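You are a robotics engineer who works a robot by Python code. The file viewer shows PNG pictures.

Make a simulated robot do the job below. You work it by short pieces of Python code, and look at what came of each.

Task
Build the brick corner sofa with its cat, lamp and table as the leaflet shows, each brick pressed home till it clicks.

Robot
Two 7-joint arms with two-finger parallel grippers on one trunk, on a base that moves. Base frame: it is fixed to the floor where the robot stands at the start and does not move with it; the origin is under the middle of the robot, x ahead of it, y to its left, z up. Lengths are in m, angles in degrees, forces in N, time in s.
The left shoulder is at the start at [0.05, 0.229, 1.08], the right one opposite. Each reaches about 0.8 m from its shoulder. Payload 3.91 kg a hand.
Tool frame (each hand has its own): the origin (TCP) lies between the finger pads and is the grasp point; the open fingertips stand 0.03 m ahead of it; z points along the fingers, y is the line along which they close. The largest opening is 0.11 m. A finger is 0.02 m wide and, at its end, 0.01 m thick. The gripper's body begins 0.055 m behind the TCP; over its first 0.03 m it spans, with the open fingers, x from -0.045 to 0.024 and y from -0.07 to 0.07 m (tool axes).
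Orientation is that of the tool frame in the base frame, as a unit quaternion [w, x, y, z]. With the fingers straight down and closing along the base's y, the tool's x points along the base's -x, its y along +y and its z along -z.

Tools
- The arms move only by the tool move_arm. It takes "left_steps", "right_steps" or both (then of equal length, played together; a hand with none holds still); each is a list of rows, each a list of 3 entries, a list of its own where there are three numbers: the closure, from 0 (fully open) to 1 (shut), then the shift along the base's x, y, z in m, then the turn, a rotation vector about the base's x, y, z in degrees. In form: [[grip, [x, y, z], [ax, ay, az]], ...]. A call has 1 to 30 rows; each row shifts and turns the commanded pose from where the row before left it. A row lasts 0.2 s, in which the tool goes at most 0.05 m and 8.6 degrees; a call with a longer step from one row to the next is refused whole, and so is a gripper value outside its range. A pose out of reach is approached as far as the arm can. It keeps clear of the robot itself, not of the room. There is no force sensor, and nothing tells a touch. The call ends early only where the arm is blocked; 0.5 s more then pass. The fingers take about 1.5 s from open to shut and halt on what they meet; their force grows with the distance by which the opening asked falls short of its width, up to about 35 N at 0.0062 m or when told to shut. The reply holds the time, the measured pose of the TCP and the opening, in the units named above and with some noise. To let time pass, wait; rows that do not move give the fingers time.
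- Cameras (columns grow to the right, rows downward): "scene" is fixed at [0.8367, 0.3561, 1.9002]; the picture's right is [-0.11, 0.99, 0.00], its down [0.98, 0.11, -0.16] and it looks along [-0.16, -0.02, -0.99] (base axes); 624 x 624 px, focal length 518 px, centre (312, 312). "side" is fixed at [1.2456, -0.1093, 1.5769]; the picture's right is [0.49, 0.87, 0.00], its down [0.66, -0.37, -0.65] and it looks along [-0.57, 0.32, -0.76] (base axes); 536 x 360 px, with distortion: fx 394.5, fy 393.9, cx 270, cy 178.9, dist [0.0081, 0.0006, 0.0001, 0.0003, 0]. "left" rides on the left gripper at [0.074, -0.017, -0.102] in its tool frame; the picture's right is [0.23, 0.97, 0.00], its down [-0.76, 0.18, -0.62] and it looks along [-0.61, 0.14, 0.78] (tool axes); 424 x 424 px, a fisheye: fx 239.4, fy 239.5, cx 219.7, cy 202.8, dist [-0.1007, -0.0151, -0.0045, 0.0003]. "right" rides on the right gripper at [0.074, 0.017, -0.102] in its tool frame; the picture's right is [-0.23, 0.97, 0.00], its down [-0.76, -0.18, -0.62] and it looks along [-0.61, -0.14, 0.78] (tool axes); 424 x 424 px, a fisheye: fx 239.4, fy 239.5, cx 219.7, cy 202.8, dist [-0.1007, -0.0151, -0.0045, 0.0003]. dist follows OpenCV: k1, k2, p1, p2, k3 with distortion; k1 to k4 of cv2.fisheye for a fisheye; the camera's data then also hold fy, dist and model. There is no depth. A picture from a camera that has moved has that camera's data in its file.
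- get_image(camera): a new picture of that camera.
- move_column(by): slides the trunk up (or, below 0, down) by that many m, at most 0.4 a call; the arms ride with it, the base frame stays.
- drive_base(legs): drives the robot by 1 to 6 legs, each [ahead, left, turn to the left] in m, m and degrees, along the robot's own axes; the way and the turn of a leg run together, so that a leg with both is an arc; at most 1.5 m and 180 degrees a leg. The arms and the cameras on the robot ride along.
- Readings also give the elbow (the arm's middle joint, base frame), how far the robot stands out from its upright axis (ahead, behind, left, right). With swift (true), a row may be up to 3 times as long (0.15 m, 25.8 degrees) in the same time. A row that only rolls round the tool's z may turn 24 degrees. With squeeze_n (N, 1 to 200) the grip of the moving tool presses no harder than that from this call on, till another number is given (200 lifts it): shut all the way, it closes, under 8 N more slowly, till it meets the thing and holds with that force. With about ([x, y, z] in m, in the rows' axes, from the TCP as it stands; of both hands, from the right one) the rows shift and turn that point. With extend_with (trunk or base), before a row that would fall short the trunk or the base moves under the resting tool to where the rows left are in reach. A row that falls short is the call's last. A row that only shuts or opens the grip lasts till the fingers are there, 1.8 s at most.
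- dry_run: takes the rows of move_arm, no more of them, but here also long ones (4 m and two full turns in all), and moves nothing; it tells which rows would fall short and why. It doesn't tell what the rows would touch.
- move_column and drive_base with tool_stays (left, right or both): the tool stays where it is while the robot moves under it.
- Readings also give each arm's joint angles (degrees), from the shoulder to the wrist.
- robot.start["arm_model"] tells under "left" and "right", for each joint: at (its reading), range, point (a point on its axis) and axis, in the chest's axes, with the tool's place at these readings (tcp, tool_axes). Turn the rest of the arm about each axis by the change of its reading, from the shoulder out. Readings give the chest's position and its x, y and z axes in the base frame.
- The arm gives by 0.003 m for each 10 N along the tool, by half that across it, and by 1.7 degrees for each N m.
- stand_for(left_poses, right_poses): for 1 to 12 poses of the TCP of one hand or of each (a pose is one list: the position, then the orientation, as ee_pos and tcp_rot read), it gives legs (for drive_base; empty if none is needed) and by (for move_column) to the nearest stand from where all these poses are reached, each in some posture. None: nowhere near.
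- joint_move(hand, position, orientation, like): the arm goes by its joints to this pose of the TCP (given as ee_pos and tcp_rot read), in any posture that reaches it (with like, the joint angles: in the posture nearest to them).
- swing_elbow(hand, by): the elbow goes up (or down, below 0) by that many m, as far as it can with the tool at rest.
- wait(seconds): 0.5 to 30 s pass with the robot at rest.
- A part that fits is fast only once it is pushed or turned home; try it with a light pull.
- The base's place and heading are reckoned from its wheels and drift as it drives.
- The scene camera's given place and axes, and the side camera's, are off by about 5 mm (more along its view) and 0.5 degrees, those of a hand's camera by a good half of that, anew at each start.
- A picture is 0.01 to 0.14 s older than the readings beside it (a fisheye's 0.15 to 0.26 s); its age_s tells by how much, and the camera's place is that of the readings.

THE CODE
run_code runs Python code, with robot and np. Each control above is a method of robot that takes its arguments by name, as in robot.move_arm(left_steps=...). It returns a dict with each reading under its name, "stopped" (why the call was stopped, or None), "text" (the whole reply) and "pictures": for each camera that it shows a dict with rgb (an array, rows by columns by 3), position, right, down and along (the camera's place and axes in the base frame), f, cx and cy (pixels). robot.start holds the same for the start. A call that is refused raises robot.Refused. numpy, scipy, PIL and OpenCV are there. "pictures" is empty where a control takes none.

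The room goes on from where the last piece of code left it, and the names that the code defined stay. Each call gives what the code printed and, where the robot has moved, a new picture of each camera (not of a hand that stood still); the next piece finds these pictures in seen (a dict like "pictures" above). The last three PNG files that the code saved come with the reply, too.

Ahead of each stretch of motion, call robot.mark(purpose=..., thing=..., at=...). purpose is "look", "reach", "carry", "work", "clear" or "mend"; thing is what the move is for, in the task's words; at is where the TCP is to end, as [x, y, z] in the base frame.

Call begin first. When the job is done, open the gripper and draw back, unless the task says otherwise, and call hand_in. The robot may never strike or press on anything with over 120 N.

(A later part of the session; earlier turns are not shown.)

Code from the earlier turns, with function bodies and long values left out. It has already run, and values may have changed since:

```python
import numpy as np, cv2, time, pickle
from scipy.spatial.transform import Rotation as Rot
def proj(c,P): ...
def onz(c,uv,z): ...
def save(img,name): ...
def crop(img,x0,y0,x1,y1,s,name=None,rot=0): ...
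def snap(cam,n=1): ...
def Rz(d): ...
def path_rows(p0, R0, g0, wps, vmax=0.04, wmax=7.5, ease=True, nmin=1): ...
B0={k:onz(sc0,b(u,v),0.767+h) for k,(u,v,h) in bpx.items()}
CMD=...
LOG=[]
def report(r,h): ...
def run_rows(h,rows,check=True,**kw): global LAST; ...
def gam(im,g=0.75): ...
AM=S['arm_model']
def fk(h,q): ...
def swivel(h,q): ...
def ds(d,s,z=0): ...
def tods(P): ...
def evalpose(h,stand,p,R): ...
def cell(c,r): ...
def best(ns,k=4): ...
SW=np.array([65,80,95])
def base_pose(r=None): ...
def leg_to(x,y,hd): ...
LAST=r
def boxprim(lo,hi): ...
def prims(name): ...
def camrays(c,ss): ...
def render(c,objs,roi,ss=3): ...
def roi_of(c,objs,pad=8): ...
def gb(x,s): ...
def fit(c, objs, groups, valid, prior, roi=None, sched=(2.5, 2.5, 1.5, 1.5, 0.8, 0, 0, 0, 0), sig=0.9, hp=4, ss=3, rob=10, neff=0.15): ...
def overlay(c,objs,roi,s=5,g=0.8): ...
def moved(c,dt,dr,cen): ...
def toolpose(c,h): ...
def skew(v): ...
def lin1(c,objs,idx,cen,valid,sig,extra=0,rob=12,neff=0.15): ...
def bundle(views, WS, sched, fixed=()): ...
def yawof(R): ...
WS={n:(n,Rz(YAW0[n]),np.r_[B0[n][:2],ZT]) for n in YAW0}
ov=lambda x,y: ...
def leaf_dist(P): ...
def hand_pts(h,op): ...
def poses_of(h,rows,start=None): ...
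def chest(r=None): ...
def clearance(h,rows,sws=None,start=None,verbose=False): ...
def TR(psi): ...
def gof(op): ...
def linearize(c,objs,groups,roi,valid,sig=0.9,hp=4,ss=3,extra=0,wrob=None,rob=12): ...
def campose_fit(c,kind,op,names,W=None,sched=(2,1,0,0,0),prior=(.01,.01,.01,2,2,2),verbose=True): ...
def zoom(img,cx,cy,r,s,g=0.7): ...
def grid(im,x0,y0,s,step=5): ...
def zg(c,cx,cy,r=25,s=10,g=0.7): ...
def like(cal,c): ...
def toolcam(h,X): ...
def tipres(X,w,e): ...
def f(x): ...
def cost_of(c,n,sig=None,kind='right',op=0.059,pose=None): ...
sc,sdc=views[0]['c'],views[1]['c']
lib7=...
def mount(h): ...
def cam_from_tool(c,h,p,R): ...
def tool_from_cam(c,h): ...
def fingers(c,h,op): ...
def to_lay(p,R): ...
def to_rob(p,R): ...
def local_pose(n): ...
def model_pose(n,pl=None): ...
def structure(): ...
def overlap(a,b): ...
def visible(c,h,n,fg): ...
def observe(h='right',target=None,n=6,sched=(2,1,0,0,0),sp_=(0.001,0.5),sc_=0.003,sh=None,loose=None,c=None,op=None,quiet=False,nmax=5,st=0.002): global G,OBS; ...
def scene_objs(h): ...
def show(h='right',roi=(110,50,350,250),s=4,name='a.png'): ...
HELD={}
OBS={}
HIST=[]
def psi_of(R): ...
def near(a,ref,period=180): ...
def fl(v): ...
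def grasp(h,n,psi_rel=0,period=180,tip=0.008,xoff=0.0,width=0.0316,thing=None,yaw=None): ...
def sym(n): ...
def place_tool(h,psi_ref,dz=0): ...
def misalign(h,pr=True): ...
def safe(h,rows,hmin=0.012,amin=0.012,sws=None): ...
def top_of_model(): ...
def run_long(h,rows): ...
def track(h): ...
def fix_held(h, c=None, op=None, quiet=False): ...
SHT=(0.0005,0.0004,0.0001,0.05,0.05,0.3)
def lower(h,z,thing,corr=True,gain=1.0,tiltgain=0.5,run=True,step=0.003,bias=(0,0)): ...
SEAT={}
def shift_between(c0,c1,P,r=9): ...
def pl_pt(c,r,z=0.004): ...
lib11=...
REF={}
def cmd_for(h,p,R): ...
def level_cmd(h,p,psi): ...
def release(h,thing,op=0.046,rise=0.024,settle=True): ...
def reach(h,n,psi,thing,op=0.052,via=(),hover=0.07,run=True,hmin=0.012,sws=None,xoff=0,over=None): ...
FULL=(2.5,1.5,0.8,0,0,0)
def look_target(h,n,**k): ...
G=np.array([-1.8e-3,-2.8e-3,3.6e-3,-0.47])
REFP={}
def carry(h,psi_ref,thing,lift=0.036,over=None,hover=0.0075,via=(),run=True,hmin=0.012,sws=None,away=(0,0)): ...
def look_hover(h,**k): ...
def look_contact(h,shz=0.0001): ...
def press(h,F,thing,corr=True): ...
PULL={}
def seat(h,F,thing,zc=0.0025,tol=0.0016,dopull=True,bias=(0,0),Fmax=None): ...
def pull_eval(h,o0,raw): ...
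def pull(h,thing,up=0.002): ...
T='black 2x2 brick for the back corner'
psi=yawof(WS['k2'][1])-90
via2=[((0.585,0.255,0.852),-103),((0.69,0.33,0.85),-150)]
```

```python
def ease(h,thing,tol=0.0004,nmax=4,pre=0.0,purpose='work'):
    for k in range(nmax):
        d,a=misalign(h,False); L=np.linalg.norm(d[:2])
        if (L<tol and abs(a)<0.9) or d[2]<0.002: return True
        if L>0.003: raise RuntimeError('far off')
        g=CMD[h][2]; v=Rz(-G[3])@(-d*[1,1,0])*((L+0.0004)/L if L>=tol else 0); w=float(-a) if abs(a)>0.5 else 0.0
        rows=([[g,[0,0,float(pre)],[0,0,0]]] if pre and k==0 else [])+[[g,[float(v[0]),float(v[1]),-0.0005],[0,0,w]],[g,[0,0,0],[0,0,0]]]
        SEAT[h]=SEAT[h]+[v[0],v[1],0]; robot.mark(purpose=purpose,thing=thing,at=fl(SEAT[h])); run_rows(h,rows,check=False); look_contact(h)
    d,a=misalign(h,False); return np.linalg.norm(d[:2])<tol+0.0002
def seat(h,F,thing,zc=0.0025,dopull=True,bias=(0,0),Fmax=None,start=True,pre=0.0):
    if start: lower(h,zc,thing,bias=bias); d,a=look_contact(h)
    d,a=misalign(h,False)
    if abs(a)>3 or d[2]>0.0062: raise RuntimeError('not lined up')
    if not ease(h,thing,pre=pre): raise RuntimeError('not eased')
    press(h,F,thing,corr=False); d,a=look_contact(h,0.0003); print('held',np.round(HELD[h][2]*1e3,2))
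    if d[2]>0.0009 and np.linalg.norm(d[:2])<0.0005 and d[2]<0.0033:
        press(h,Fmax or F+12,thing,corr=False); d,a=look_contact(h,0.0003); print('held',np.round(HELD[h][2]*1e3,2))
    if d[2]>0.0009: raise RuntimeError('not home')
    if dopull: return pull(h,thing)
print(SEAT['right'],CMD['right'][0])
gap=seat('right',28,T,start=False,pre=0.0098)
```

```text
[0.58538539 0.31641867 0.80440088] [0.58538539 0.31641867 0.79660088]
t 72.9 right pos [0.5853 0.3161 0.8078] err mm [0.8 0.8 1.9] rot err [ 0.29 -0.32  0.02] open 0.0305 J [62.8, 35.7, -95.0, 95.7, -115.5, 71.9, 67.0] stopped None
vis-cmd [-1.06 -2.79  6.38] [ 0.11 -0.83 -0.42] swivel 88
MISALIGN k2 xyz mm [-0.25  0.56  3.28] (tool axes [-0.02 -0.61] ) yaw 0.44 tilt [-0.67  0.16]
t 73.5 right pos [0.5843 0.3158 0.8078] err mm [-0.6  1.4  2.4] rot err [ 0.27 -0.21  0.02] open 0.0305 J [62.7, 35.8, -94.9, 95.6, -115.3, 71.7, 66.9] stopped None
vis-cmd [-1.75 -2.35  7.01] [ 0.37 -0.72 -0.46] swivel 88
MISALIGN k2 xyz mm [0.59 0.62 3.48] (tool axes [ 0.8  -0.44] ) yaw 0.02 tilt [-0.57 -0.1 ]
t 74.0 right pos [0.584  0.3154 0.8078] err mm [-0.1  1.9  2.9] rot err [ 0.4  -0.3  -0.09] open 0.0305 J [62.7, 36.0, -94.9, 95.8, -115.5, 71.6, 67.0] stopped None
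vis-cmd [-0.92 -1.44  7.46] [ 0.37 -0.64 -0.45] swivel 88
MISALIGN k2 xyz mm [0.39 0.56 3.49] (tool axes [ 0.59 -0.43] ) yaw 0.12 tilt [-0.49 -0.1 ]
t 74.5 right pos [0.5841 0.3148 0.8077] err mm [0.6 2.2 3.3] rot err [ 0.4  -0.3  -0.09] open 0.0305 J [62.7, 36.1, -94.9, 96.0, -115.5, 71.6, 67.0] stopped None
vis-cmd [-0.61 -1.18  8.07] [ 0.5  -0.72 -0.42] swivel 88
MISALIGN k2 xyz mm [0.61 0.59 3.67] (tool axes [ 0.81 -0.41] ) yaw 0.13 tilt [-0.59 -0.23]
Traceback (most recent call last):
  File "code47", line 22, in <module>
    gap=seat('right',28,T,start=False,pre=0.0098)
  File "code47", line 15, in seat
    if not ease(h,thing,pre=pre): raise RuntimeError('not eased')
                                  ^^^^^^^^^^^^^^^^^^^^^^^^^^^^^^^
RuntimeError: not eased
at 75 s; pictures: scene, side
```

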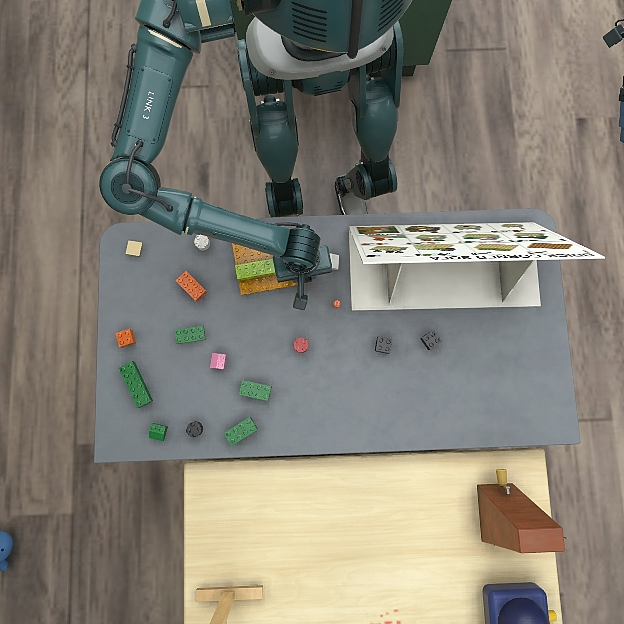

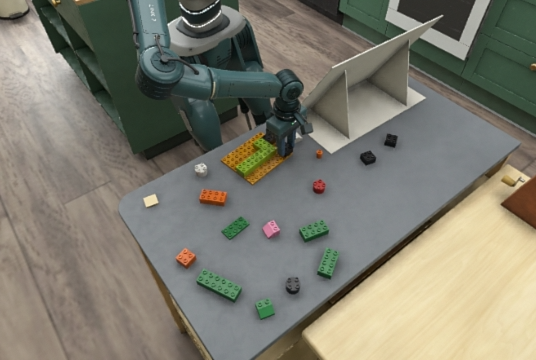

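```python
base_o=HIST[-7]; print([np.round(o['cmd'][0]*1e3,1).tolist() for o in HIST[-8:]])
pts=[pl_pt(3.5,.5),pl_pt(4.5,1.5),pl_pt(7.5,.5),pl_pt(1.5,3.2),pl_pt(5.5,2.5,0.023),WS['or1'][2]+[0,0,0.02],model_pose('k2')[2]+[0,0,0.026]]
for o in HIST[-8:]:
    print(shift_between(base_o,o,pts,r=7).tolist())
s1=snap('side',4)
save(np.hstack([gam(crop(s1['rgb'],255,115,315,175,10),0.7),gam(crop(OBS['right']['raw']['rgb'],180,120,255,195,8),0.6)]),'a.png')
```

```text
[[584.4, 316.4, 811.2], [585.9, 316.7, 806.9], [585.4, 316.4, 796.6], [585.4, 316.4, 796.6], [584.5, 315.3, 805.9], [584.9, 314.4, 805.4], [584.1, 313.5, 804.9], [583.5, 312.6, 804.4]]
[[-1.92, -5.54], [-1.71, -7.08], [-2.51, -12.91], [0.55, -5.29], [-1.65, -9.35], [0.07, -1.36], [-0.25, -0.04]]
[[0.05, 0.04], [0.01, 0.02], [0.0, -0.0], [0.01, 0.0], [-0.01, 0.01], [-0.01, -0.02], [-0.12, -0.07]]
[[0.76, 0.17], [0.65, -0.1], [0.57, 0.16], [0.4, 0.05], [0.56, 0.0], [0.51, -0.35], [-0.22, -0.08]]
[[0.76, 0.17], [0.65, -0.1], [0.57, 0.16], [0.4, 0.05], [0.56, 0.0], [0.51, -0.34], [-0.23, -0.08]]
[[0.87, 0.41], [1.03, 0.19], [0.73, 0.35], [0.25, 0.36], [0.67, 0.34], [0.67, -0.19], [-0.27, -0.06]]
[[0.53, -0.03], [0.81, -0.06], [0.7, -0.17], [0.33, 0.25], [0.8, -0.01], [0.39, -1.24], [-0.44, 0.33]]
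[[0.69, 0.01], [0.85, -0.03], [0.79, 0.04], [0.33, 0.21], [0.78, 0.06], [0.28, -1.12], [-0.33, 0.23]]
[[0.52, 0.0], [0.83, -0.12], [0.81, -0.02], [0.39, 0.25], [0.77, 0.09], [-0.22, -1.57], [-0.34, 0.16]]
at 75 s; pictures: a.png
```

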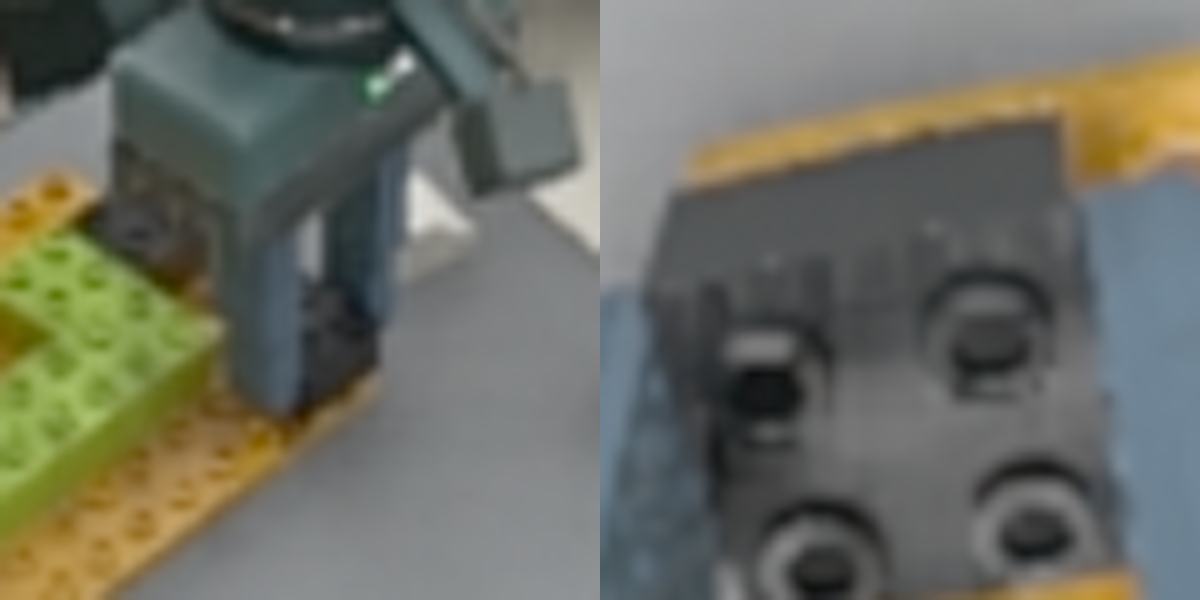

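```python
def observe_c(h,maxit=3,**k):
    # observe and repeat the fine iterations on the same picture until they settle
    o=observe(h,sched=FULL,quiet=True,**k); k.pop('n',None); k.pop('loose',None)
    for i in range(maxit):
        d0=misalign(h,False)[0]; o=observe(h,c=o['raw'],sched=(0,0,0),quiet=True,loose=[],init=o['c'],**k); HIST.pop(-2)
        if np.abs(misalign(h,False)[0]-d0).max()<4e-5: break
    return o
lib7=lib7.replace("nmax=5,st=0.002):","nmax=5,st=0.002,init=None):").replace("c=cam_from_tool(raw,h,*to_lay(pr_,Rr)); fg","c=cam_from_tool(raw,h,*to_lay(pr_,Rr)) if init is None else init; fg")
i0=lib7.index("def cmd_for"); lib7=lib7[:i0]; exec(lib7); open('lib7.py','w').write(lib7)
def look_hover(h,**k):
    o=observe_c(h,sh=SHT,sp_=(0.002,1),**k); REF[h]=o; REFP[h]=(o,WS['plate']); track(h); return misalign(h)
def look_contact(h,shz=0.0001):
    o=observe_c(h,sh=(0.0005,0.0004,shz,0.05,0.05,0.3),sp_=(0.002,1)); track(h); return misalign(h)
p0,R0_,g=CMD['right']; tgt=np.array([0.5844,0.3159,0.8105])
robot.mark(purpose='mend',thing=T,at=fl(tgt))
r=run_rows('right',[[g,fl((tgt-p0)*[0.7,0.7,0.4]),[0,0,0]],[g,fl((tgt-p0)*[0.3,0.3,0.6]),[0,0,0]]],check=False)
HELD['right']=('k2',HELD['right'][1],np.r_[HELD['right'][2][:2],37.64e-3])
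look_hover('right'); print(np.round(HELD['right'][2]*1e3,2))
```

```text
t 75.2 right pos [0.5828 0.3149 0.8092] err mm [-1.6 -1.  -1.3] rot err [ 0.04 -0.24  0.02] open 0.0305 J [62.8, 35.9, -94.9, 96.0, -115.3, 72.2, 67.2] stopped None
vis-cmd [-2.03 -5.03  1.95] [ 0.21 -0.38 -0.45] swivel 88
MISALIGN k2 xyz mm [0.68 0.48 3.72] (tool axes [ 0.82 -0.27] ) yaw -0.28 tilt [-0.29  0.06]
[-1.86  0.1  37.32]
at 75 s; pictures: scene, side
```

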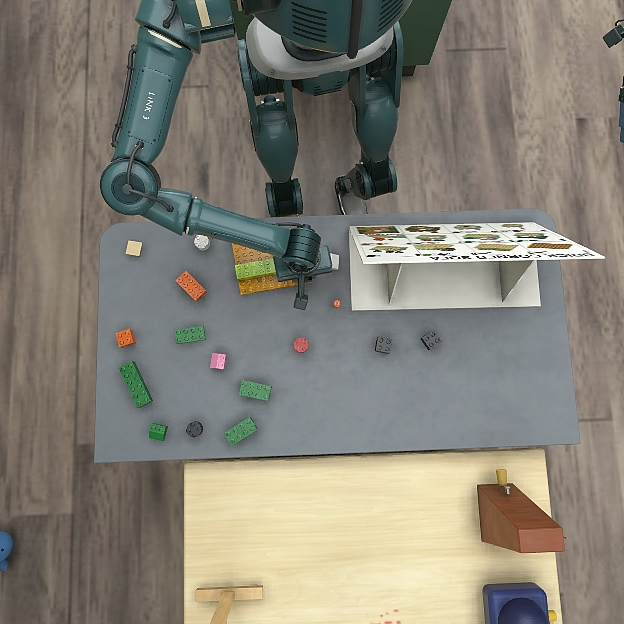

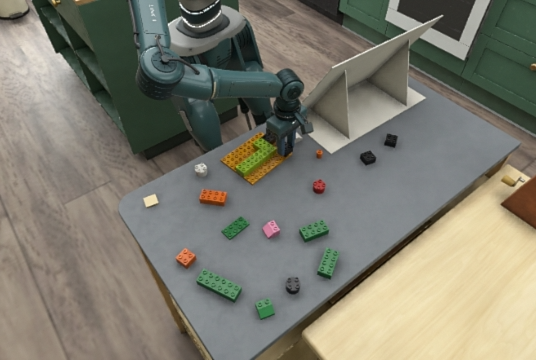

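```python
o0,o1=HIST[-2],HIST[-1]; print(o0['cmd'][0],o1['cmd'][0])
print(shift_between(o0,o1,pts+[WS['wslope'][2]+[0.012,0,0.012]],r=7).tolist())
OBS['right']=o0; pull_eval('right',o0,o1['raw']); OBS['right']=o1
c=o1['c']; P=WS['or1'][2]+[0,0,0.02]; print('or1 px per mm of camera motion',[np.round(proj(c,P-1e-3*e)-proj(c,P),2) for e in np.eye(3)])
s2=snap('side',6)
save(np.hstack([gam(crop(s1['rgb'],215,115,315,190,7),0.7),gam(crop(s2['rgb'],215,115,315,190,7),0.7)]),'a.png')
ob=scene_objs('right'); ob=[x for x in ob if x[0] in ('plate','k2','k1','lime4b')]
save(np.hstack([overlay(like(sdc,s2),ob,(265,130,305,170),14,0.6),gam(crop(s2['rgb'],265,130,305,170,14),0.6)]),'b.png')
```

```text
[0.58346726 0.31261029 0.80440088] [0.5844 0.3159 0.8105]
[[-0.14, -0.39], [0.14, -0.65], [-0.22, -0.63], [-0.0, -0.29], [-0.28, -0.44], [-1.52, -0.59], [-0.1, 0.2], [-1.92, -0.69]]
PULL: gap opened 0.4 mm; err [3.   3.48 6.47] camera moved against loose bricks [-0.7 -0.9 -0.3]
or1 px per mm of camera motion [array([0.02, 1.41]), array([ 1.24, -0.26]), array([ 0.73, -0.35])]
at 75 s; pictures: a.png, b.png
```

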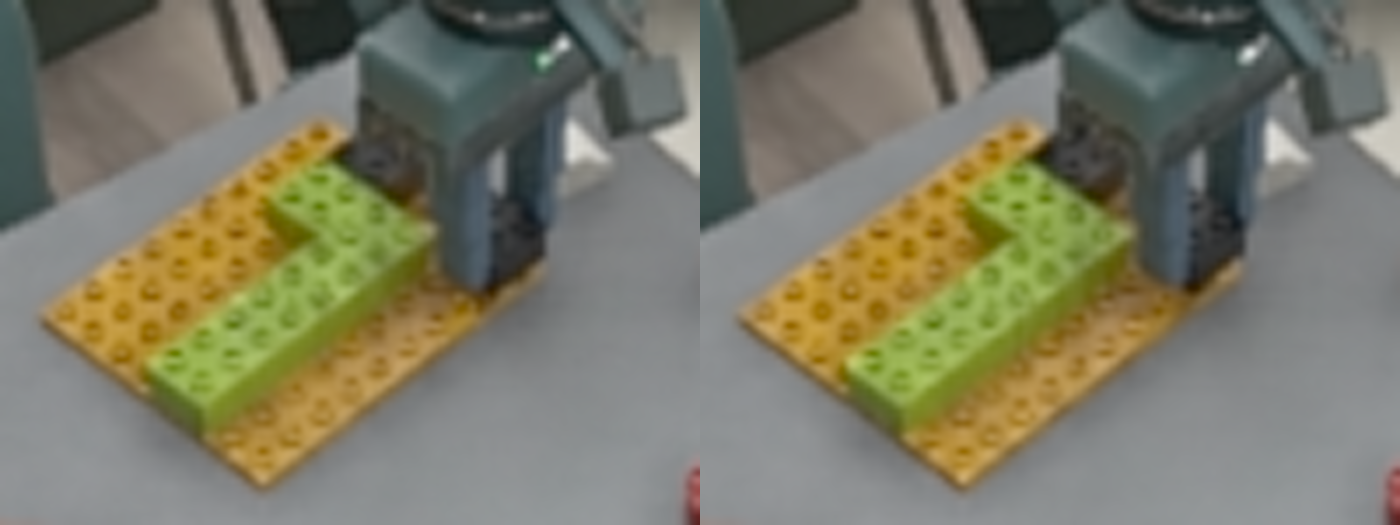

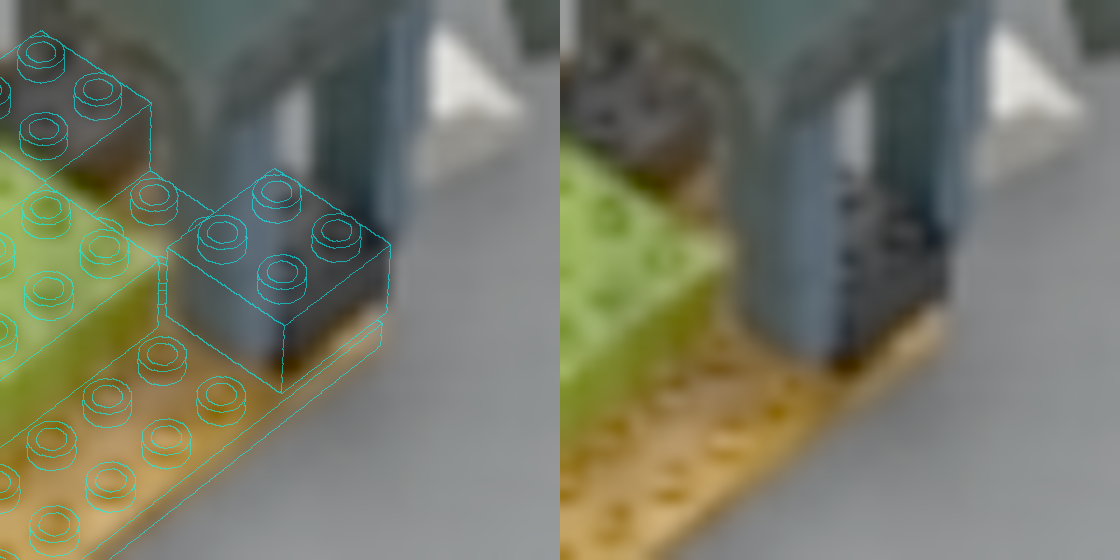

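```python
r=robot.wait(seconds=0.6); LAST=r; report(r,'right')
HELD['right']=('k2',HELD['right'][1],np.r_[-2.1e-3,HELD['right'][2][1],37.64e-3])
look_hover('right'); print(np.round(HELD['right'][2]*1e3,2))
print(shift_between(o1,HIST[-1],pts,r=7).tolist())
```

```text
t 75.8 right pos [0.5829 0.3152 0.8094] err mm [-1.5 -0.7 -1.1] rot err [ 0.14 -0.11  0.02] open 0.0305 J [62.8, 35.9, -94.9, 96.0, -115.3, 72.2, 67.2] stopped None
vis-cmd [-2.33 -3.84  2.96] [ 0.11 -0.35 -0.46] swivel 88
MISALIGN k2 xyz mm [0.59 1.4  4.82] (tool axes [ 1.02 -1.17] ) yaw -0.14 tilt [-0.31  0.15]
[-1.76  0.17 37.22]
[[0.98, -0.48], [1.04, -0.72], [0.16, -0.36], [1.07, -0.84], [0.83, -0.86], [2.07, -0.8], [-0.12, 0.15]]
at 76 s; pictures: scene, side
```

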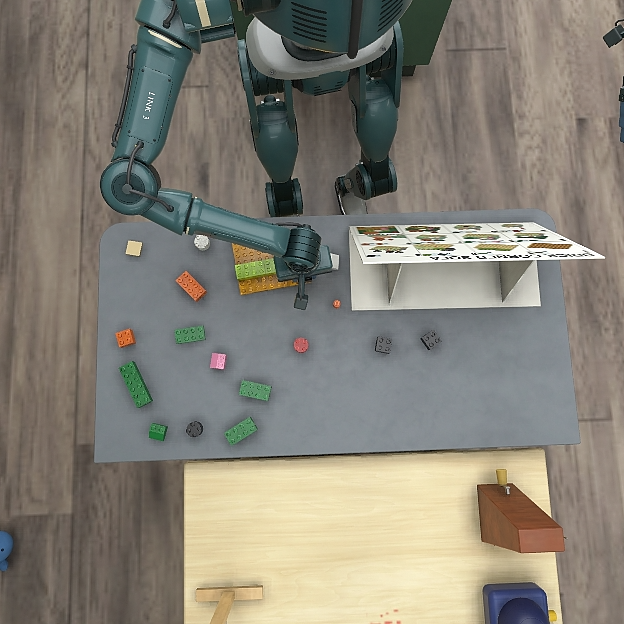

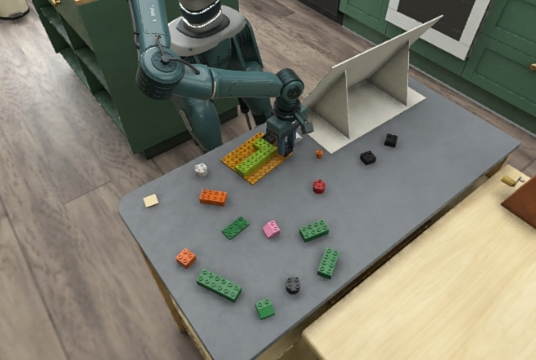

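```python
lib7=lib7.replace("x=np.zeros(N)\n","x=np.zeros(N)\n    if held and held[0] in HELD0: x[11]=held[2][2]-HELD0[held[0]][2][2]; x[12:14]=Rot.from_matrix(held[1]@HELD0[held[0]][1].T).as_rotvec()[:2]\n"); exec(lib7); open('lib7.py','w').write(lib7)
HELD0={'k2':('k2',HELD['right'][1],np.array([-2.04e-3,0,37.64e-3]))}
SHT=(0.0007,0.0004,0.00025,0.1,0.1,0.4)
lib14=r'''
def hold(h,g,k=2): return [[g,[0,0,0],[0,0,0]]]*k
def look_contact(h,shz=None):
    o=observe_c(h,sh=SHT if shz is None else SHT[:2]+(shz,)+SHT[3:],sp_=(0.002,1)); track(h); return misalign(h)
def nudge(h,z,thing,purpose='work',tiltgain=0.4):
    o=OBS[h]; n,Rl,tl=HELD[h]; d,a=misalign(h,False); p0,R0,g=CMD[h]; Rw=o['R']@Rl
    rv=np.cross(Rw[:,2],[0,0,1])*tiltgain+[0,0,-np.radians(a)]; dR=Rot.from_rotvec(rv).as_matrix(); arm=o['R']@tl
    lat=Rz(-G[3])@(-(d+dR@arm-arm)*[1,1,0]); k=max(1,int(np.ceil(np.linalg.norm(lat+[0,0,z-d[2]])/0.003)))
    rows=[[g,fl((lat+[0,0,z-d[2]])/k),fl(np.degrees(rv)/k)]]*k+hold(h,g); SEAT[h]=p0+lat-[0,0,d[2]]
    robot.mark(purpose=purpose,thing=thing,at=fl(SEAT[h])); run_rows(h,rows,check=False); return look_contact(h)
def down(h,z,thing,purpose='work'):
    p0,R0,g=CMD[h]; dz=SEAT[h][2]+z-p0[2]; k=max(1,int(np.ceil(abs(dz)/0.003)))
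    robot.mark(purpose=purpose,thing=thing,at=fl(SEAT[h])); run_rows(h,[[g,[0,0,float(dz/k)],[0,0,0]]]*k+hold(h,g),check=False)
def pull(h,thing,up=0.003):
    p0,R0,g=CMD[h]; dz=SEAT[h][2]+up-p0[2]; o0=OBS[h]; robot.mark(purpose='work',thing=thing,at=fl(SEAT[h]+[0,0,up]))
    r=run_rows(h,[[g,[0,0,float(dz*0.65)],[0,0,0]],[g,[0,0,float(dz*0.35)],[0,0,0]]]+hold(h,g),check=False); PULL[h]=snap(h,4); return pull_eval(h,o0,PULL[h])
'''
open('lib14.py','w').write(lib14); exec(lib14)
look_contact('right'); print(np.round(HELD['right'][2]*1e3,2))
d,a=nudge('right',0.0053,T,purpose='mend'); print(np.round(HELD['right'][2]*1e3,2))
```

```text
vis-cmd [-2.33 -3.85  2.96] [ 0.11 -0.36 -0.46] swivel 88
MISALIGN k2 xyz mm [0.66 1.39 4.93] (tool axes [ 1.09 -1.14] ) yaw -0.16 tilt [-0.35  0.15]
[-1.7   0.19 37.12]
t 76.5 right pos [0.5827 0.3139 0.8105] err mm [-1.1 -0.6 -0.4] rot err [ 0.12  0.22 -0.14] open 0.0305 J [62.9, 36.1, -94.7, 96.1, -114.7, 72.4, 66.8] stopped None
vis-cmd [-2.43 -3.76  3.75] [ 0.07 -0.06 -0.62] swivel 88
MISALIGN k2 xyz mm [-0.6   0.08  5.9 ] (tool axes [-0.54 -0.28] ) yaw 0.1 tilt [0.11 0.11]
[-1.93  0.12 37.32]
at 77 s; pictures: scene, side
```

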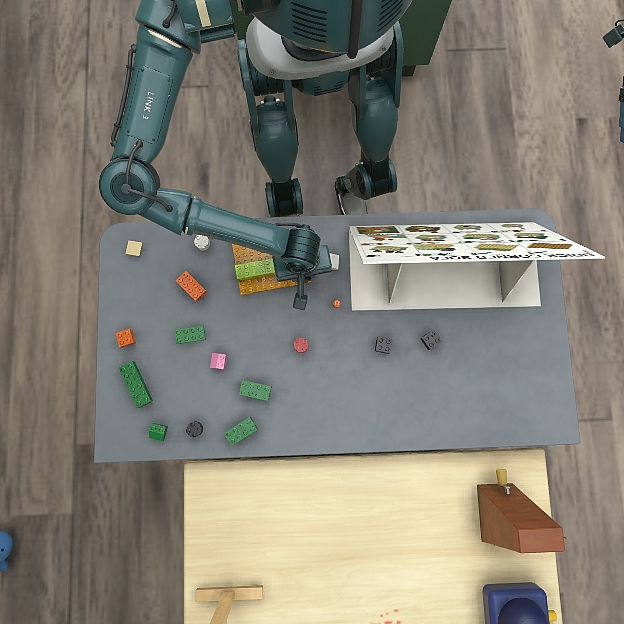

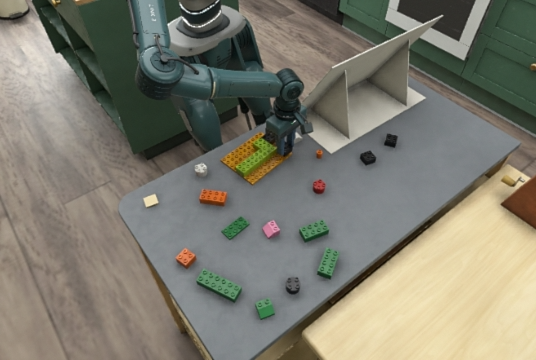

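```python
g=CMD['right'][2]; d,a=misalign('right',False)
robot.mark(purpose='work',thing=T,at=fl(CMD['right'][0]-[0,0,d[2]]))
SEAT['right']=CMD['right'][0]+[0.00035,-0.0001,-0.0053]
r=run_rows('right',[[g,[0.00035,-0.0001,-0.0015],[0,0,0]],[g,[0,0,-0.0025],[0,0,0]]]+hold('right',g),check=False)
d,a=look_contact('right'); print(np.round(HELD['right'][2]*1e3,2))
```

```text
t 77.4 right pos [0.583  0.3132 0.8065] err mm [-1.2 -1.2 -0.4] rot err [ 0.02  0.09 -0.26] open 0.0305 J [62.6, 36.0, -94.8, 95.6, -114.9, 72.0, 66.6] stopped None
vis-cmd [-2.34 -4.14  4.88] [ 0.09 -0.1  -0.66] swivel 88
MISALIGN k2 xyz mm [-0.11  0.02  3.19] (tool axes [-0.09 -0.06] ) yaw -0.3 tilt [0.05 0.11]
[-1.75  0.17 37.15]
at 77 s; pictures: scene, right, side
```

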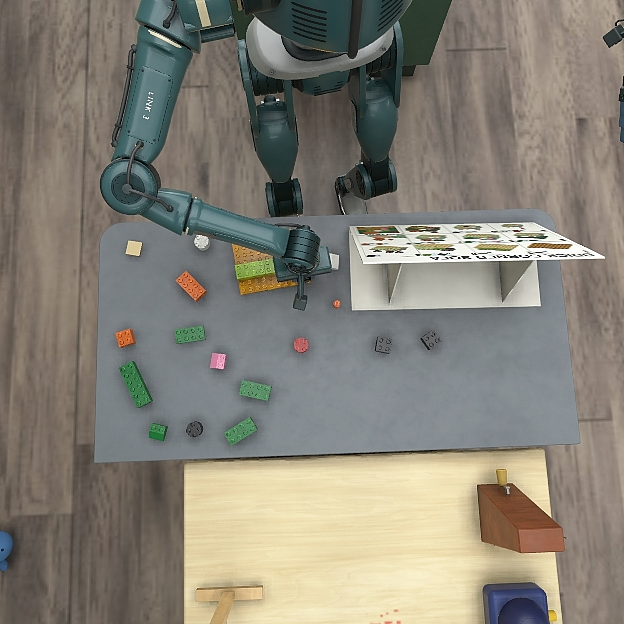

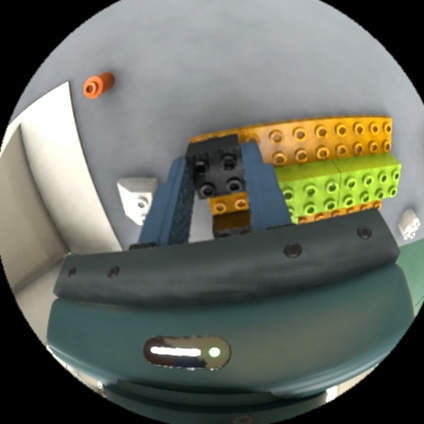

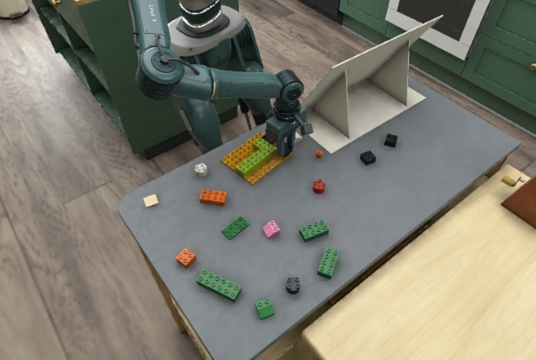

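```python
def home(h,F,thing,Fmax=None,dopull=True):
    down(h,-F*0.0003,thing); d,a=look_contact(h); print('held',np.round(HELD[h][2]*1e3,2))
    if d[2]>0.0009 and np.linalg.norm(d[:2])<0.0005 and d[2]<0.0034:
        down(h,-(Fmax or F+12)*0.0003,thing); d,a=look_contact(h); print('held',np.round(HELD[h][2]*1e3,2))
    if d[2]>0.0009: raise RuntimeError('not home')
    if dopull:
        gap=pull(h,thing); assert gap<0.0007
home('right',26,T)
print(np.round(tods(base_pose()*[1,1,0]),3))
for z in (0.85,0.9,0.95): print('island top?',z,np.round(onz(sdc,(50,8),z),3))
for n in B0:
    if n in WS: B0[n]=WS[n][2]
PC=WS['plate'][2][:2]
def stand_c(hd,s,zc,d=-0.297):
    c=ds(d,s); return (c[0],c[1],hd+8.4,zc)
SW=np.arange(70,121,10); print(SW)
for a in [(45,0.52,1.28),(45,0.58,1.28),(55,0.50,1.28),(55,0.56,1.28),(65,0.45,1.28),(65,0.51,1.28)]:
    st=stand_c(*a); sh=np.r_[st[:2],0]+Rz(st[2])@[0.05,-0.229,0]; print(a,np.round(st,3),'shoulder',np.round(tods(sh),3))
    for nm,p,yaw in [('k4',np.r_[B0['k4'][:2],.80],-139),('k3',np.r_[B0['k3'][:2],.80],-184),('pl(8,1)',np.r_[cell(8,1),0.85],-164),('pl(4,1)',np.r_[cell(4,1),0.85],-164)]:
        r_=evalpose('right',st,p,TR(yaw))
        if r_ is None: print('  ',nm,None); continue
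        print('  ',nm,'cl',np.round(r_[2]*1000).astype(int),'mar',np.round(r_[1]).astype(int),'q@100',np.round(r_[0][3]).astype(int))
```

```text
t 78.7 right pos [0.5834 0.3132 0.8029] err mm [-0.8 -1.2  5.1] rot err [-0.18 -0.06 -0.26] open 0.0305 J [62.2, 35.6, -94.9, 95.0, -115.3, 71.7, 66.5] stopped None
vis-cmd [-2.35 -3.89 10.51] [-0.1  -0.07 -0.65] swivel 88
MISALIGN k2 xyz mm [-0.42  0.01 -0.6 ] (tool axes [-0.4  -0.14] ) yaw 0.0 tilt [0.14 0.3 ]
held [-2.01  0.12 37.48]
t 79.6 right pos [0.5841 0.3127 0.8064] err mm [-0.1 -1.7 -2.2] rot err [ 0.14  0.1  -0.14] open 0.0305 J [62.4, 36.0, -94.7, 95.7, -115.0, 71.9, 66.6] stopped None
PULL: gap opened 0.0 mm; err [1.66 1.66 8.1 ] camera moved against loose bricks [-0.1 -0.   3. ]
[-0.288  0.5  ]
island top? 0.85 [-0.441 -0.111  0.85 ]
island top? 0.9 [-0.325 -0.111  0.9  ]
island top? 0.95 [-0.209 -0.111  0.95 ]
[ 70  80  90 100 110 120]
(45, 0.52, 1.28) [ 0.128  0.325 53.4    1.28 ] shoulder [-0.1    0.393]
   k4 cl [-14  -6   1   7  13  16] mar [45 47 48 47 39 28] q@100 [ 63  24 -98  39 -92  59  29]
   k3 cl [21 26 31 35 38 41] mar [41 47 52 56 43 29] q@100 [  57   45  -91   62 -100   58   78]
   pl(8,1) cl [179 179 179 179 179 179] mar [23 18 13  7  0 -5] q@100 [ -59   59   23  115 -124   63   49]
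   pl(4,1) cl [117 117 117 117 117 117] mar [28 27 24 23 22 30] q@100 [ -43   69    3  118 -127   63   65]
(45, 0.58, 1.28) [ 0.119  0.384 53.4    1.28 ] shoulder [-0.1    0.453]
   k4 cl [-18  -5   8  17  25  30] mar [42 48 52 52 40 28] q@100 [ 60  37 -95  56 -98  58  34]
   k3 cl [15 21 27 32 37 41] mar [39 46 52 57 47 32] q@100 [  50   54  -84   70 -104   58   76]
   pl(8,1) cl [179 179 179 179 179 179] mar [19 13  7  0  0  2] q@100 [ -66   51   33  111 -121   63   35]
   pl(4,1) cl [117 117 117 117 117 117] mar [22 17 12  7  0 -6] q@100 [ -59   59   22  116 -125   63   51]
(55, 0.5, 1.28) [ 0.131  0.305 63.4    1.28 ] shoulder [-0.081  0.41 ]
   k4 cl [-10   2  14  22  28  32] mar [43 48 52 55 43 31] q@100 [ 59  39 -92  51 -96  58  37]
   k3 cl [29 34 38 42 46 49] mar [39 46 52 57 51 34] q@100 [  47   57  -79   70 -104   58   82]
   pl(8,1) cl [179 179 179 179 179 179] mar [16 10  4 -1 -1  0] q@100 [ 112  135 -148  117 -126   63   47]
   pl(4,1) cl [117 117 117 117 117 117] mar [19 14 10  4 -2 -8] q@100 [ -62   56   22  121 -129   64   63]
(55, 0.56, 1.28) [ 0.122  0.365 63.4    1.28 ] shoulder [-0.081  0.47 ]
   k4 cl [-13   2  17  28  36  41] mar [40 47 52 57 46 32] q@100 [  53   50  -86   64 -102   58   39]
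   k3 cl [20 26 32 38 43 48] mar [37 44 50 57 62 40] q@100 [  32   64  -65   76 -107   58   79]
   pl(8,1) cl [179 179 179 179 179 179] mar [14  8  1  4  5  5] q@100 [ 109  143 -140  113 -122   63   32]
   pl(4,1) cl [117 117 117 117 117 117] mar [15  9  4 -1 -2  0] q@100 [ 112  135 -148  119 -128   63   48]
(65, 0.45, 1.28) [ 0.138  0.256 73.4    1.28 ] shoulder [-0.068  0.399]
   k4 cl [-5  7 19 27 33 36] mar [43 48 52 57 48 34] q@100 [ 55  47 -86  52 -97  58  39]
   k3 cl [34 39 43 47 50 54] mar [38 45 52 57 61 41] q@100 [  35   63  -67   71 -105   58   85]
   pl(8,1) cl [179 179 179 179 179 179] mar [13  7  1  2  1  1] q@100 [ 109  144 -145  120 -128   63   50]
   pl(4,1) cl [117 117 117 117 117 117] mar [15 10  5  0 -6 -5] q@100 [ -66   49   26  123 -132   64   68]
(65, 0.51, 1.28) [ 0.13   0.315 73.4    1.28 ] shoulder [-0.068  0.459]
   k4 cl [-6  8 23 34 41 45] mar [40 47 52 57 53 37] q@100 [  46   57  -77   66 -102   58   42]
   k3 cl [26 33 38 43 48 53] mar [36 43 49 56 62 53] q@100 [  14   68  -45   78 -108   58   83]
   pl(8,1) cl [179 179 179 179 179 179] mar [12  6 -1 -7  0  4] q@100 [ 107  154 -138  116 -125   63   35]
   pl(4,1) cl [117 117 117 117 117 117] mar [12  7  1  1  0  0] q@100 [ 109  144 -146  121 -130   64   51]
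at 80 s; pictures: scene, side
```

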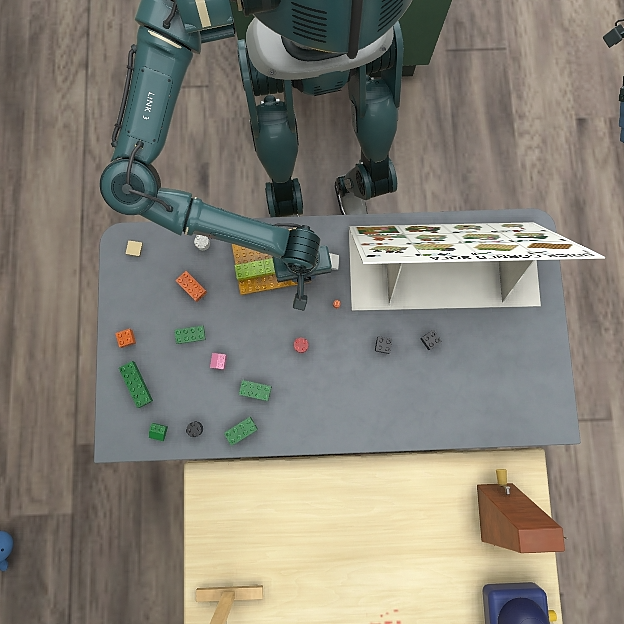

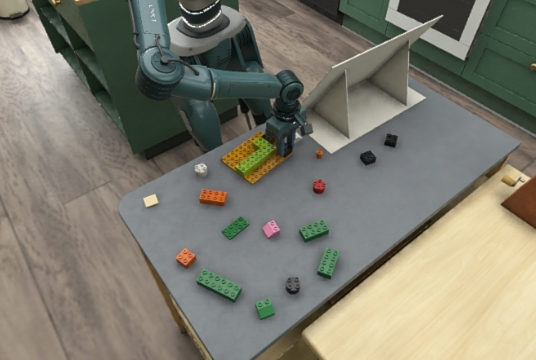

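```python
def dik(h,q,p,R,W=None,it=30):
    q=np.array(q,float); lim=AM[h]['lim']; W=np.ones(7) if W is None else W
    for i in range(it):
        pp,RR,pts,ax=fk(h,q); e=np.r_[p-pp,Rot.from_matrix(R@RR.T).as_rotvec()]
        if np.abs(e).max()<1e-5: break
        J=np.vstack([np.cross(ax,pp-pts).T,ax.T]); w=W.copy()
        for k in range(3):
            dq=np.degrees(w*(J.T@np.linalg.solve((J*w)@J.T+1e-6*np.eye(6),e))); bad=((q+dq<lim[:,0])|(q+dq>lim[:,1]))&(w>0)
            if not bad.any(): break
            w[bad]=0
        q=np.clip(q+dq*min(1,5/np.abs(dq).max()),lim[:,0],lim[:,1])
    return q,np.abs(e[:3]).max()
def follow(h,q,poses,W=None):
    out=[]; pa,Ra=fk(h,q)[:2]
    for p,R in poses:
        n=max(1,int(np.linalg.norm(p-pa)/0.02),int(Rot.from_matrix(R@Ra.T).magnitude()/0.1)); rv=Rot.from_matrix(R@Ra.T).as_rotvec()
        for k in range(1,n+1): q,e=dik(h,q,pa+(p-pa)*k/n,Rot.from_rotvec(rv*k/n).as_matrix()@Ra,W); out.append((q,e))
        pa,Ra=p,R
    return out
RL=[l[2] for l in LOG if l[0]=='right']; pairs=[]
for a,b_ in zip(RL[:-1],RL[1:]):
    qa,qb=np.array(a['right_joint angles']),np.array(b_['right_joint angles'])
    if np.abs(qa-qb).max()>3: pairs.append((qa,qb))
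for qa,qb in pairs:
    q=follow('right',qa,[fk('right',qb)[:2]])[-1][0]; print(round(swivel('right',qa)),'->',round(swivel('right',qb)),'pred',round(swivel('right',q)),end=' | ')
```

```text
93 -> 94 pred 94 | 94 -> 96 pred 96 | 95 -> 112 pred 112 | 112 -> 117 pred 116 | 117 -> 100 pred 103 | 100 -> 99 pred 99 | 99 -> 100 pred 100 | 100 -> 90 pred 89 | 89 -> 117 pred 117 | 117 -> 121 pred 121 | 121 -> 92 pred 91 | 92 -> 83 pred 81 | 83 -> 83 pred 83 | 83 -> 88 pred 87 |
at 80 s; pictures: none, as the robot has not moved
```

```python
def arm_clear2(st,q,h='right'):
    x,y,hd,zc=st; Rb=Rz(hd); c=np.array([x,y,zc]); pts=fk(h,q)[2]@Rb.T+c; t=np.linspace(0,1,14)[:,None]
    return min((leaf_dist(pts[1]+t*(pts[3]-pts[1]))-0.05).min(),(leaf_dist(pts[3]+t*(pts[5]-pts[3]))-(0.045-0.015*t[:,0])).min())
def tochest(st,p,R): Rb=Rz(st[2]); return Rb.T@(np.array(p)-[st[0],st[1],st[3]]),Rb.T@R
def cur_stand():
    c,Rb=chest(); return (c[0],c[1],yawof(Rb),c[2])
def sim(q,st,seq,h='right',verbose=True):
    # seq: (label,p,psi or R) or (label,'stand',st,stay)
    lim=AM[h]['lim']; res=[]
    for it in seq:
        if isinstance(it[1],str):
            p,R=fk(h,q)[:2]; Rb=Rz(st[2]); pw,Rw=Rb@p+[st[0],st[1],st[3]],Rb@R; sts=[tuple(np.array(st)+(np.array(it[2])-st)*f) for f in np.linspace(0.05,1,20)]; out=[]
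            for s_ in sts:
                e=0
                if it[3]: q,e=follow(h,q,[tochest(s_,pw,Rw)])[-1]
                out.append((q,e,s_))
            st=it[2]
        else:
            R=it[2] if np.ndim(it[2]) else TR(it[2]); out=[(a,e,st) for a,e in follow(h,q,[tochest(st,it[1],R)])]; q=out[-1][0]
        mar=min(np.delete(np.minimum(a-lim[:,0],lim[:,1]-a),[]).min() for a,e,s_ in out); cl=min(arm_clear2(s_,a,h) for a,e,s_ in out); er=max(e for a,e,s_ in out)
        res.append((it[0],mar,cl,er))
        if verbose: print(f'{it[0]}: sw{swivel(h,q):.0f} m{mar:.0f} c{cl*1e3:.0f}'+(f' ERR{er*1e3:.0f}' if er>0.001 else '')+(f' q{np.round(q).astype(int).tolist()}' if verbose>1 else ''),end=' | ')
    if verbose: print()
    return q,st,res
q0=LAST['right_joint angles']; st0=cur_stand(); print(st0)
P4=np.r_[B0['k4'][:2]+[.002,.007],0.798]; P3=np.r_[B0['k3'][:2]+[.002,.006],0.798]; PK=np.array([0.68,0.29,0.85]); VIA=np.array([0.715,0.41,0.845]); up=np.array([0,0,0.04])
def trip(st1,st2=None):
    s=[('up',CMD['right'][0]+up,-164),('park',PK,-160),('turn','stand',st1,True),('via',VIA,-150),('k4',P4+up,-139),('k4d',P4,-139),('k4u',P4+up,-139),('via',VIA,-150),('park',PK,-158)]
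    if st2: s.append(('step','stand',st2,True))
    s+=[('p8',np.r_[cell(8,1),0.84],-164),('p8d',np.r_[cell(8,1),0.80],-164),('park',PK,-170),('via',VIA,-180),('k3',P3+up,-184),('k3d',P3,-184),('via',VIA,-180),('park',PK,-170),('p4',np.r_[cell(4,1),0.84],-164),('p4d',np.r_[cell(4,1),0.80],-164)]
    return s
for a,b_ in [((50,0.50,1.28),None),((55,0.50,1.28),None),((55,0.46,1.25),None),((60,0.50,1.28),(60,0.40,1.28)),((65,0.50,1.22),(65,0.36,1.22))]:
    print(a,b_); sim(q0,st0,trip(stand_c(*a),b_ and stand_c(*b_)))
```

```text
(np.float64(0.1386), np.float64(0.3084), np.float64(19.712406708857046), np.float64(1.2201))
(50, 0.5, 1.28) None
up: sw87 m38 c78 | park: sw89 m39 c84 | turn: sw123 m41 c122 | via: sw109 m43 c79 | k4: sw94 m47 c39 | k4d: sw94 m36 c10 | k4u: sw94 m47 c39 | via: sw109 m51 c43 | park: sw123 m41 c79 | p8: sw142 m29 c132 | p8d: sw147 m32 c190 | park: sw123 m36 c122 | via: sw109 m43 c79 | k3: sw101 m54 c60 | k3d: sw103 m55 c44 | via: sw109 m54 c53 | park: sw123 m41 c79 | p4: sw131 m26 c119 | p4d: sw134 m30 c127 | 
(55, 0.5, 1.28) None
up: sw87 m38 c78 | park: sw89 m39 c84 | turn: sw131 m39 c122 | via: sw114 m41 c79 | k4: sw98 m52 c48 | k4d: sw99 m46 c23 | k4u: sw98 m52 c48 | via: sw114 m53 c52 | park: sw131 m39 c79 | p8: sw152 m29 c132 | p8d: sw157 m28 c190 | park: sw130 m34 c122 | via: sw115 m41 c79 | k3: sw107 m51 c66 | k3d: sw109 m52 c51 | via: sw115 m51 c58 | park: sw130 m39 c79 | p4: sw139 m25 c119 | p4d: sw144 m28 c127 | 
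(55, 0.46, 1.25) None
up: sw87 m38 c78 | park: sw89 m39 c84 | turn: sw121 m35 c122 | via: sw108 m38 c79 | k4: sw94 m47 c38 | k4d: sw94 m41 c10 | k4u: sw94 m46 c24 | via: sw108 m48 c43 | park: sw121 m35 c79 | p8: sw140 m22 c132 | p8d: sw144 m25 c190 | park: sw121 m29 c122 | via: sw108 m38 c79 | k3: sw101 m52 c64 | k3d: sw103 m54 c52 | via: sw108 m54 c59 | park: sw121 m35 c79 | p4: sw128 m20 c119 | p4d: sw132 m23 c127 | 
(60, 0.5, 1.28) (60, 0.4, 1.28)
up: sw87 m38 c78 | park: sw89 m39 c84 | turn: sw139 m38 c122 | via: sw121 m40 c79 | k4: sw102 m52 c56 | k4d: sw103 m53 c33 | k4u: sw102 m54 c56 | via: sw121 m51 c59 | park: sw139 m38 c79 | step: sw122 m38 c122 | p8: sw140 m25 c132 | p8d: sw144 m29 c190 | park: sw123 m33 c122 | via: sw110 m42 c79 | k3: sw102 m54 c65 | k3d: sw103 m52 c48 | via: sw109 m54 c58 | park: sw123 m39 c79 | p4: sw127 m25 c119 | p4d: sw130 m29 c127 | 
(65, 0.5, 1.22) (65, 0.36, 1.22)
up: sw87 m38 c78 | park: sw89 m39 c84 | turn: sw137 m29 c122 | via: sw121 m31 c79 | k4: sw102 m43 c58 | k4d: sw104 m52 c41 | k4u: sw102 m49 c58 | via: sw121 m42 c60 | park: sw138 m29 c79 | step: sw118 m29 c122 | p8: sw133 m15 c132 | p8d: sw137 m18 c190 | park: sw117 m22 c122 | via: sw106 m35 c79 | k3: sw100 m48 c67 | k3d: sw102 m50 c57 | via: sw106 m52 c65 | park: sw117 m32 c79 | p4: sw121 m16 c119 | p4d: sw125 m19 c127 |
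at 80 s; pictures: none, as the robot has not moved
```

```python
def dry_seq(h,st,seq):
    # the same chest-frame path, played from the present stand
    st0=cur_stand(); Rb0=Rz(st0[2]); c0=np.array([st0[0],st0[1],st0[3]]); p,R=tochest(st0,*CMD[h][:2]); rows=[]; labs=[]
    for it in seq:
        if isinstance(it[1],str):
            Rb=Rz(st[2]); pw,Rw=Rb@p+[st[0],st[1],st[3]],Rb@R
            tg=[tochest(tuple(np.array(st)+(np.array(it[2])-st)*f),pw,Rw) for f in (0.34,0.67,1)] if it[3] else []; st=it[2]
        else: tg=[tochest(st,it[1],it[2] if np.ndim(it[2]) else TR(it[2]))]
        for pn,Rn in tg:
            rows.append([0.5,fl(Rb0@(pn-p)),fl(Rb0@Rot.from_matrix(Rn@R.T).as_rotvec(degrees=True))]); labs.append(it[0]); p,R=pn,Rn
    t=robot.dry_run(**{h+'_steps':rows})['text']; print(t if 'every' in t else (t,list(enumerate(labs,1))))
for a in [(60,0.49,1.22),(60,0.49,1.26),(58,0.50,1.25)]:
    print(a); sim(q0,st0,trip(stand_c(*a)),verbose=1); dry_seq('right',st0,trip(stand_c(*a)))
```

```text
(60, 0.49, 1.22)
up: sw87 m38 c78 | park: sw89 m39 c84 | turn: sw129 m30 c122 | via: sw114 m32 c79 | k4: sw97 m46 c49 | k4d: sw99 m49 c29 | k4u: sw97 m47 c49 | via: sw114 m45 c52 | park: sw129 m30 c79 | p8: sw147 m19 c132 | p8d: sw152 m22 c190 | park: sw128 m25 c122 | via: sw114 m32 c79 | k3: sw106 m47 c67 | k3d: sw109 m53 c58 | via: sw114 m45 c63 | park: sw128 m30 c79 | p4: sw137 m15 c119 | p4d: sw142 m18 c127 | 
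every row is in reach
(60, 0.49, 1.26)
up: sw87 m38 c78 | park: sw89 m39 c84 | turn: sw134 m35 c122 | via: sw117 m37 c79 | k4: sw100 m51 c53 | k4d: sw101 m54 c31 | k4u: sw100 m52 c54 | via: sw117 m50 c56 | park: sw135 m35 c79 | p8: sw155 m25 c132 | p8d: sw160 m21 c190 | park: sw134 m27 c122 | via: sw118 m37 c79 | k3: sw109 m50 c70 | k3d: sw112 m51 c57 | via: sw118 m49 c62 | park: sw134 m35 c79 | p4: sw143 m21 c119 | p4d: sw148 m24 c127 | 
every row is in reach
(58, 0.5, 1.25)
up: sw87 m38 c78 | park: sw89 m39 c84 | turn: sw132 m34 c122 | via: sw115 m36 c79 | k4: sw98 m50 c51 | k4d: sw100 m52 c29 | k4u: sw98 m50 c51 | via: sw115 m49 c54 | park: sw132 m34 c79 | p8: sw152 m24 c132 | p8d: sw157 m24 c190 | park: sw131 m29 c122 | via: sw116 m36 c79 | k3: sw107 m51 c68 | k3d: sw110 m52 c55 | via: sw116 m49 c61 | park: sw131 m34 c79 | p4: sw140 m20 c119 | p4d: sw145 m23 c127 | 
every row is in reach
at 80 s; pictures: scene, side
```

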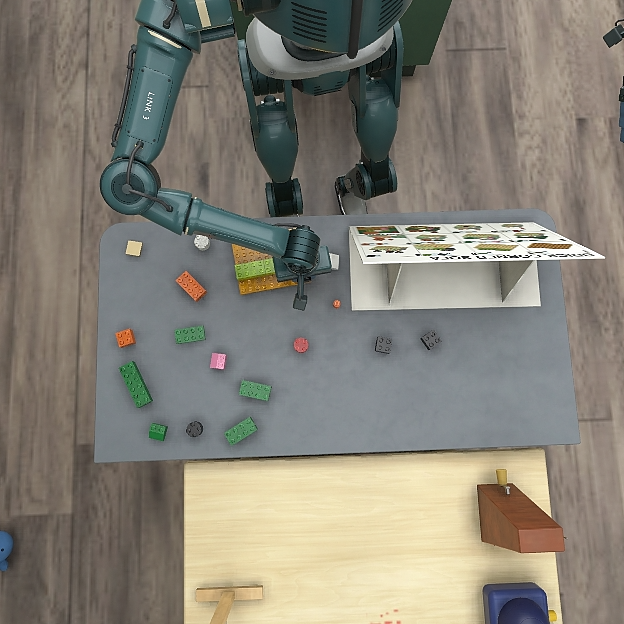

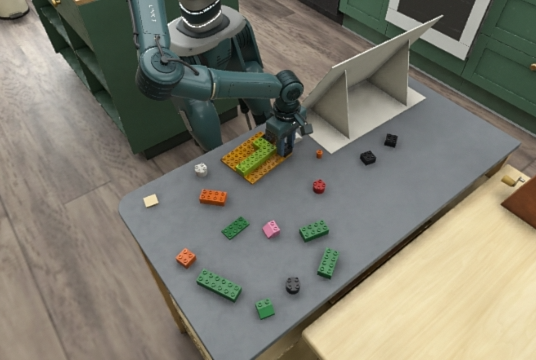

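```python
lib11=lib11.replace("float(SEAT[h][2]-p0[2])","float(SEAT[h][2]-0.0007-p0[2])").replace("REF={}\n","")
i0=lib11.index("def look_hover"); lib11=lib11[:i0]; exec(lib11)
def run_long(h,rows,settle=1):
    rows=rows+hold(h,rows[-1][0],settle)
    for i in range(0,len(rows),30):
        r=run_rows(h,rows[i:i+30])
        if r['stopped']: raise RuntimeError(r['stopped'])
    return r
r=release('right',T); T='black 2x2 brick behind the leaflet'
robot.mark(purpose='reach',thing=T,at=fl(P4))
p0=CMD['right'][0]; rows=path_rows(*CMD['right'],[(p0+[0.012,-0.003,0.018],TR(-163),gof(.05)),(np.array([0.69,0.315,0.85]),TR(-157),gof(.052))]); safe('right',rows); r=run_long('right',rows,0)
S2=stand_c(60,0.49,1.22); leg=leg_to(*S2[:3]); print(leg)
r=robot.drive_base(legs=[leg],tool_stays='right'); LAST=r; print(r['text']); report(r,'right'); print(swivel('right',r['right_joint angles']),np.round(tods(np.array(r['chest position'])),3))
```

```text
t 81.0 right pos [0.5818 0.3131 0.8281] err mm [-2.4 -1.3 -0.8] rot err [ 0.14  0.1  -0.14] open 0.0465 J [64.1, 37.3, -93.6, 98.7, -113.8, 74.3, 67.3] stopped None
clear hand 51 arm [68 68 68] rows 5
t 82.8 right pos [0.6883 0.3142 0.8478] err mm [-1.7 -0.8 -2.2] rot err [ 0.11  0.02 -0.27] open 0.0522 J [69.3, 31.9, -90.8, 76.0, -104.5, 74.5, 43.2] stopped None
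[-0.013569992897889788, -0.002248709902964291, 48.900000000000006]
clock: 90.1
left_ee_pos: [-0.1929, 0.7979, 1.0987]
left_tcp_rot: [0.268, -0.624, 0.694, 0.239]
left_opening: 0.1101
left_joint angles: [85.0, 115.7, -82.0, 132.7, -111.3, 56.4, -140.4]
left_elbow: [-0.3737, 0.4245, 1.2323]
right_ee_pos: [0.6882, 0.3191, 0.8492]
right_tcp_rot: [-0.002, 0.979, 0.203, 0.0]
right_opening: 0.0522
right_joint angles: [53.9, 103.9, -99.0, 111.4, -99.6, 45.8, 56.5]
right_elbow: [0.6326, 0.113, 1.2517]
trunk travel left (down, up): [-0.44, 0.063]
robot x, y, heading: [0.132, 0.298, 69.2]
stands out: [0.392, 0.295, 0.575, 0.605]
chest position: [0.1323, 0.2992, 1.2203]
chest axes: [[0.3563, 0.9344, 0.0001], [-0.9344, 0.3563, 0.0001], [0.0, -0.0001, 1.0]]
t 90.1 right pos [0.6882 0.3191 0.8492] err mm [-1.8  4.1 -0.8] rot err [0.22 0.05 0.43] open 0.0522 J [53.9, 103.9, -99.0, 111.4, -99.6, 45.8, 56.5] stopped None
126.10968732897216 [-0.297  0.494]
at 90 s; pictures: scene, right, left, side
```

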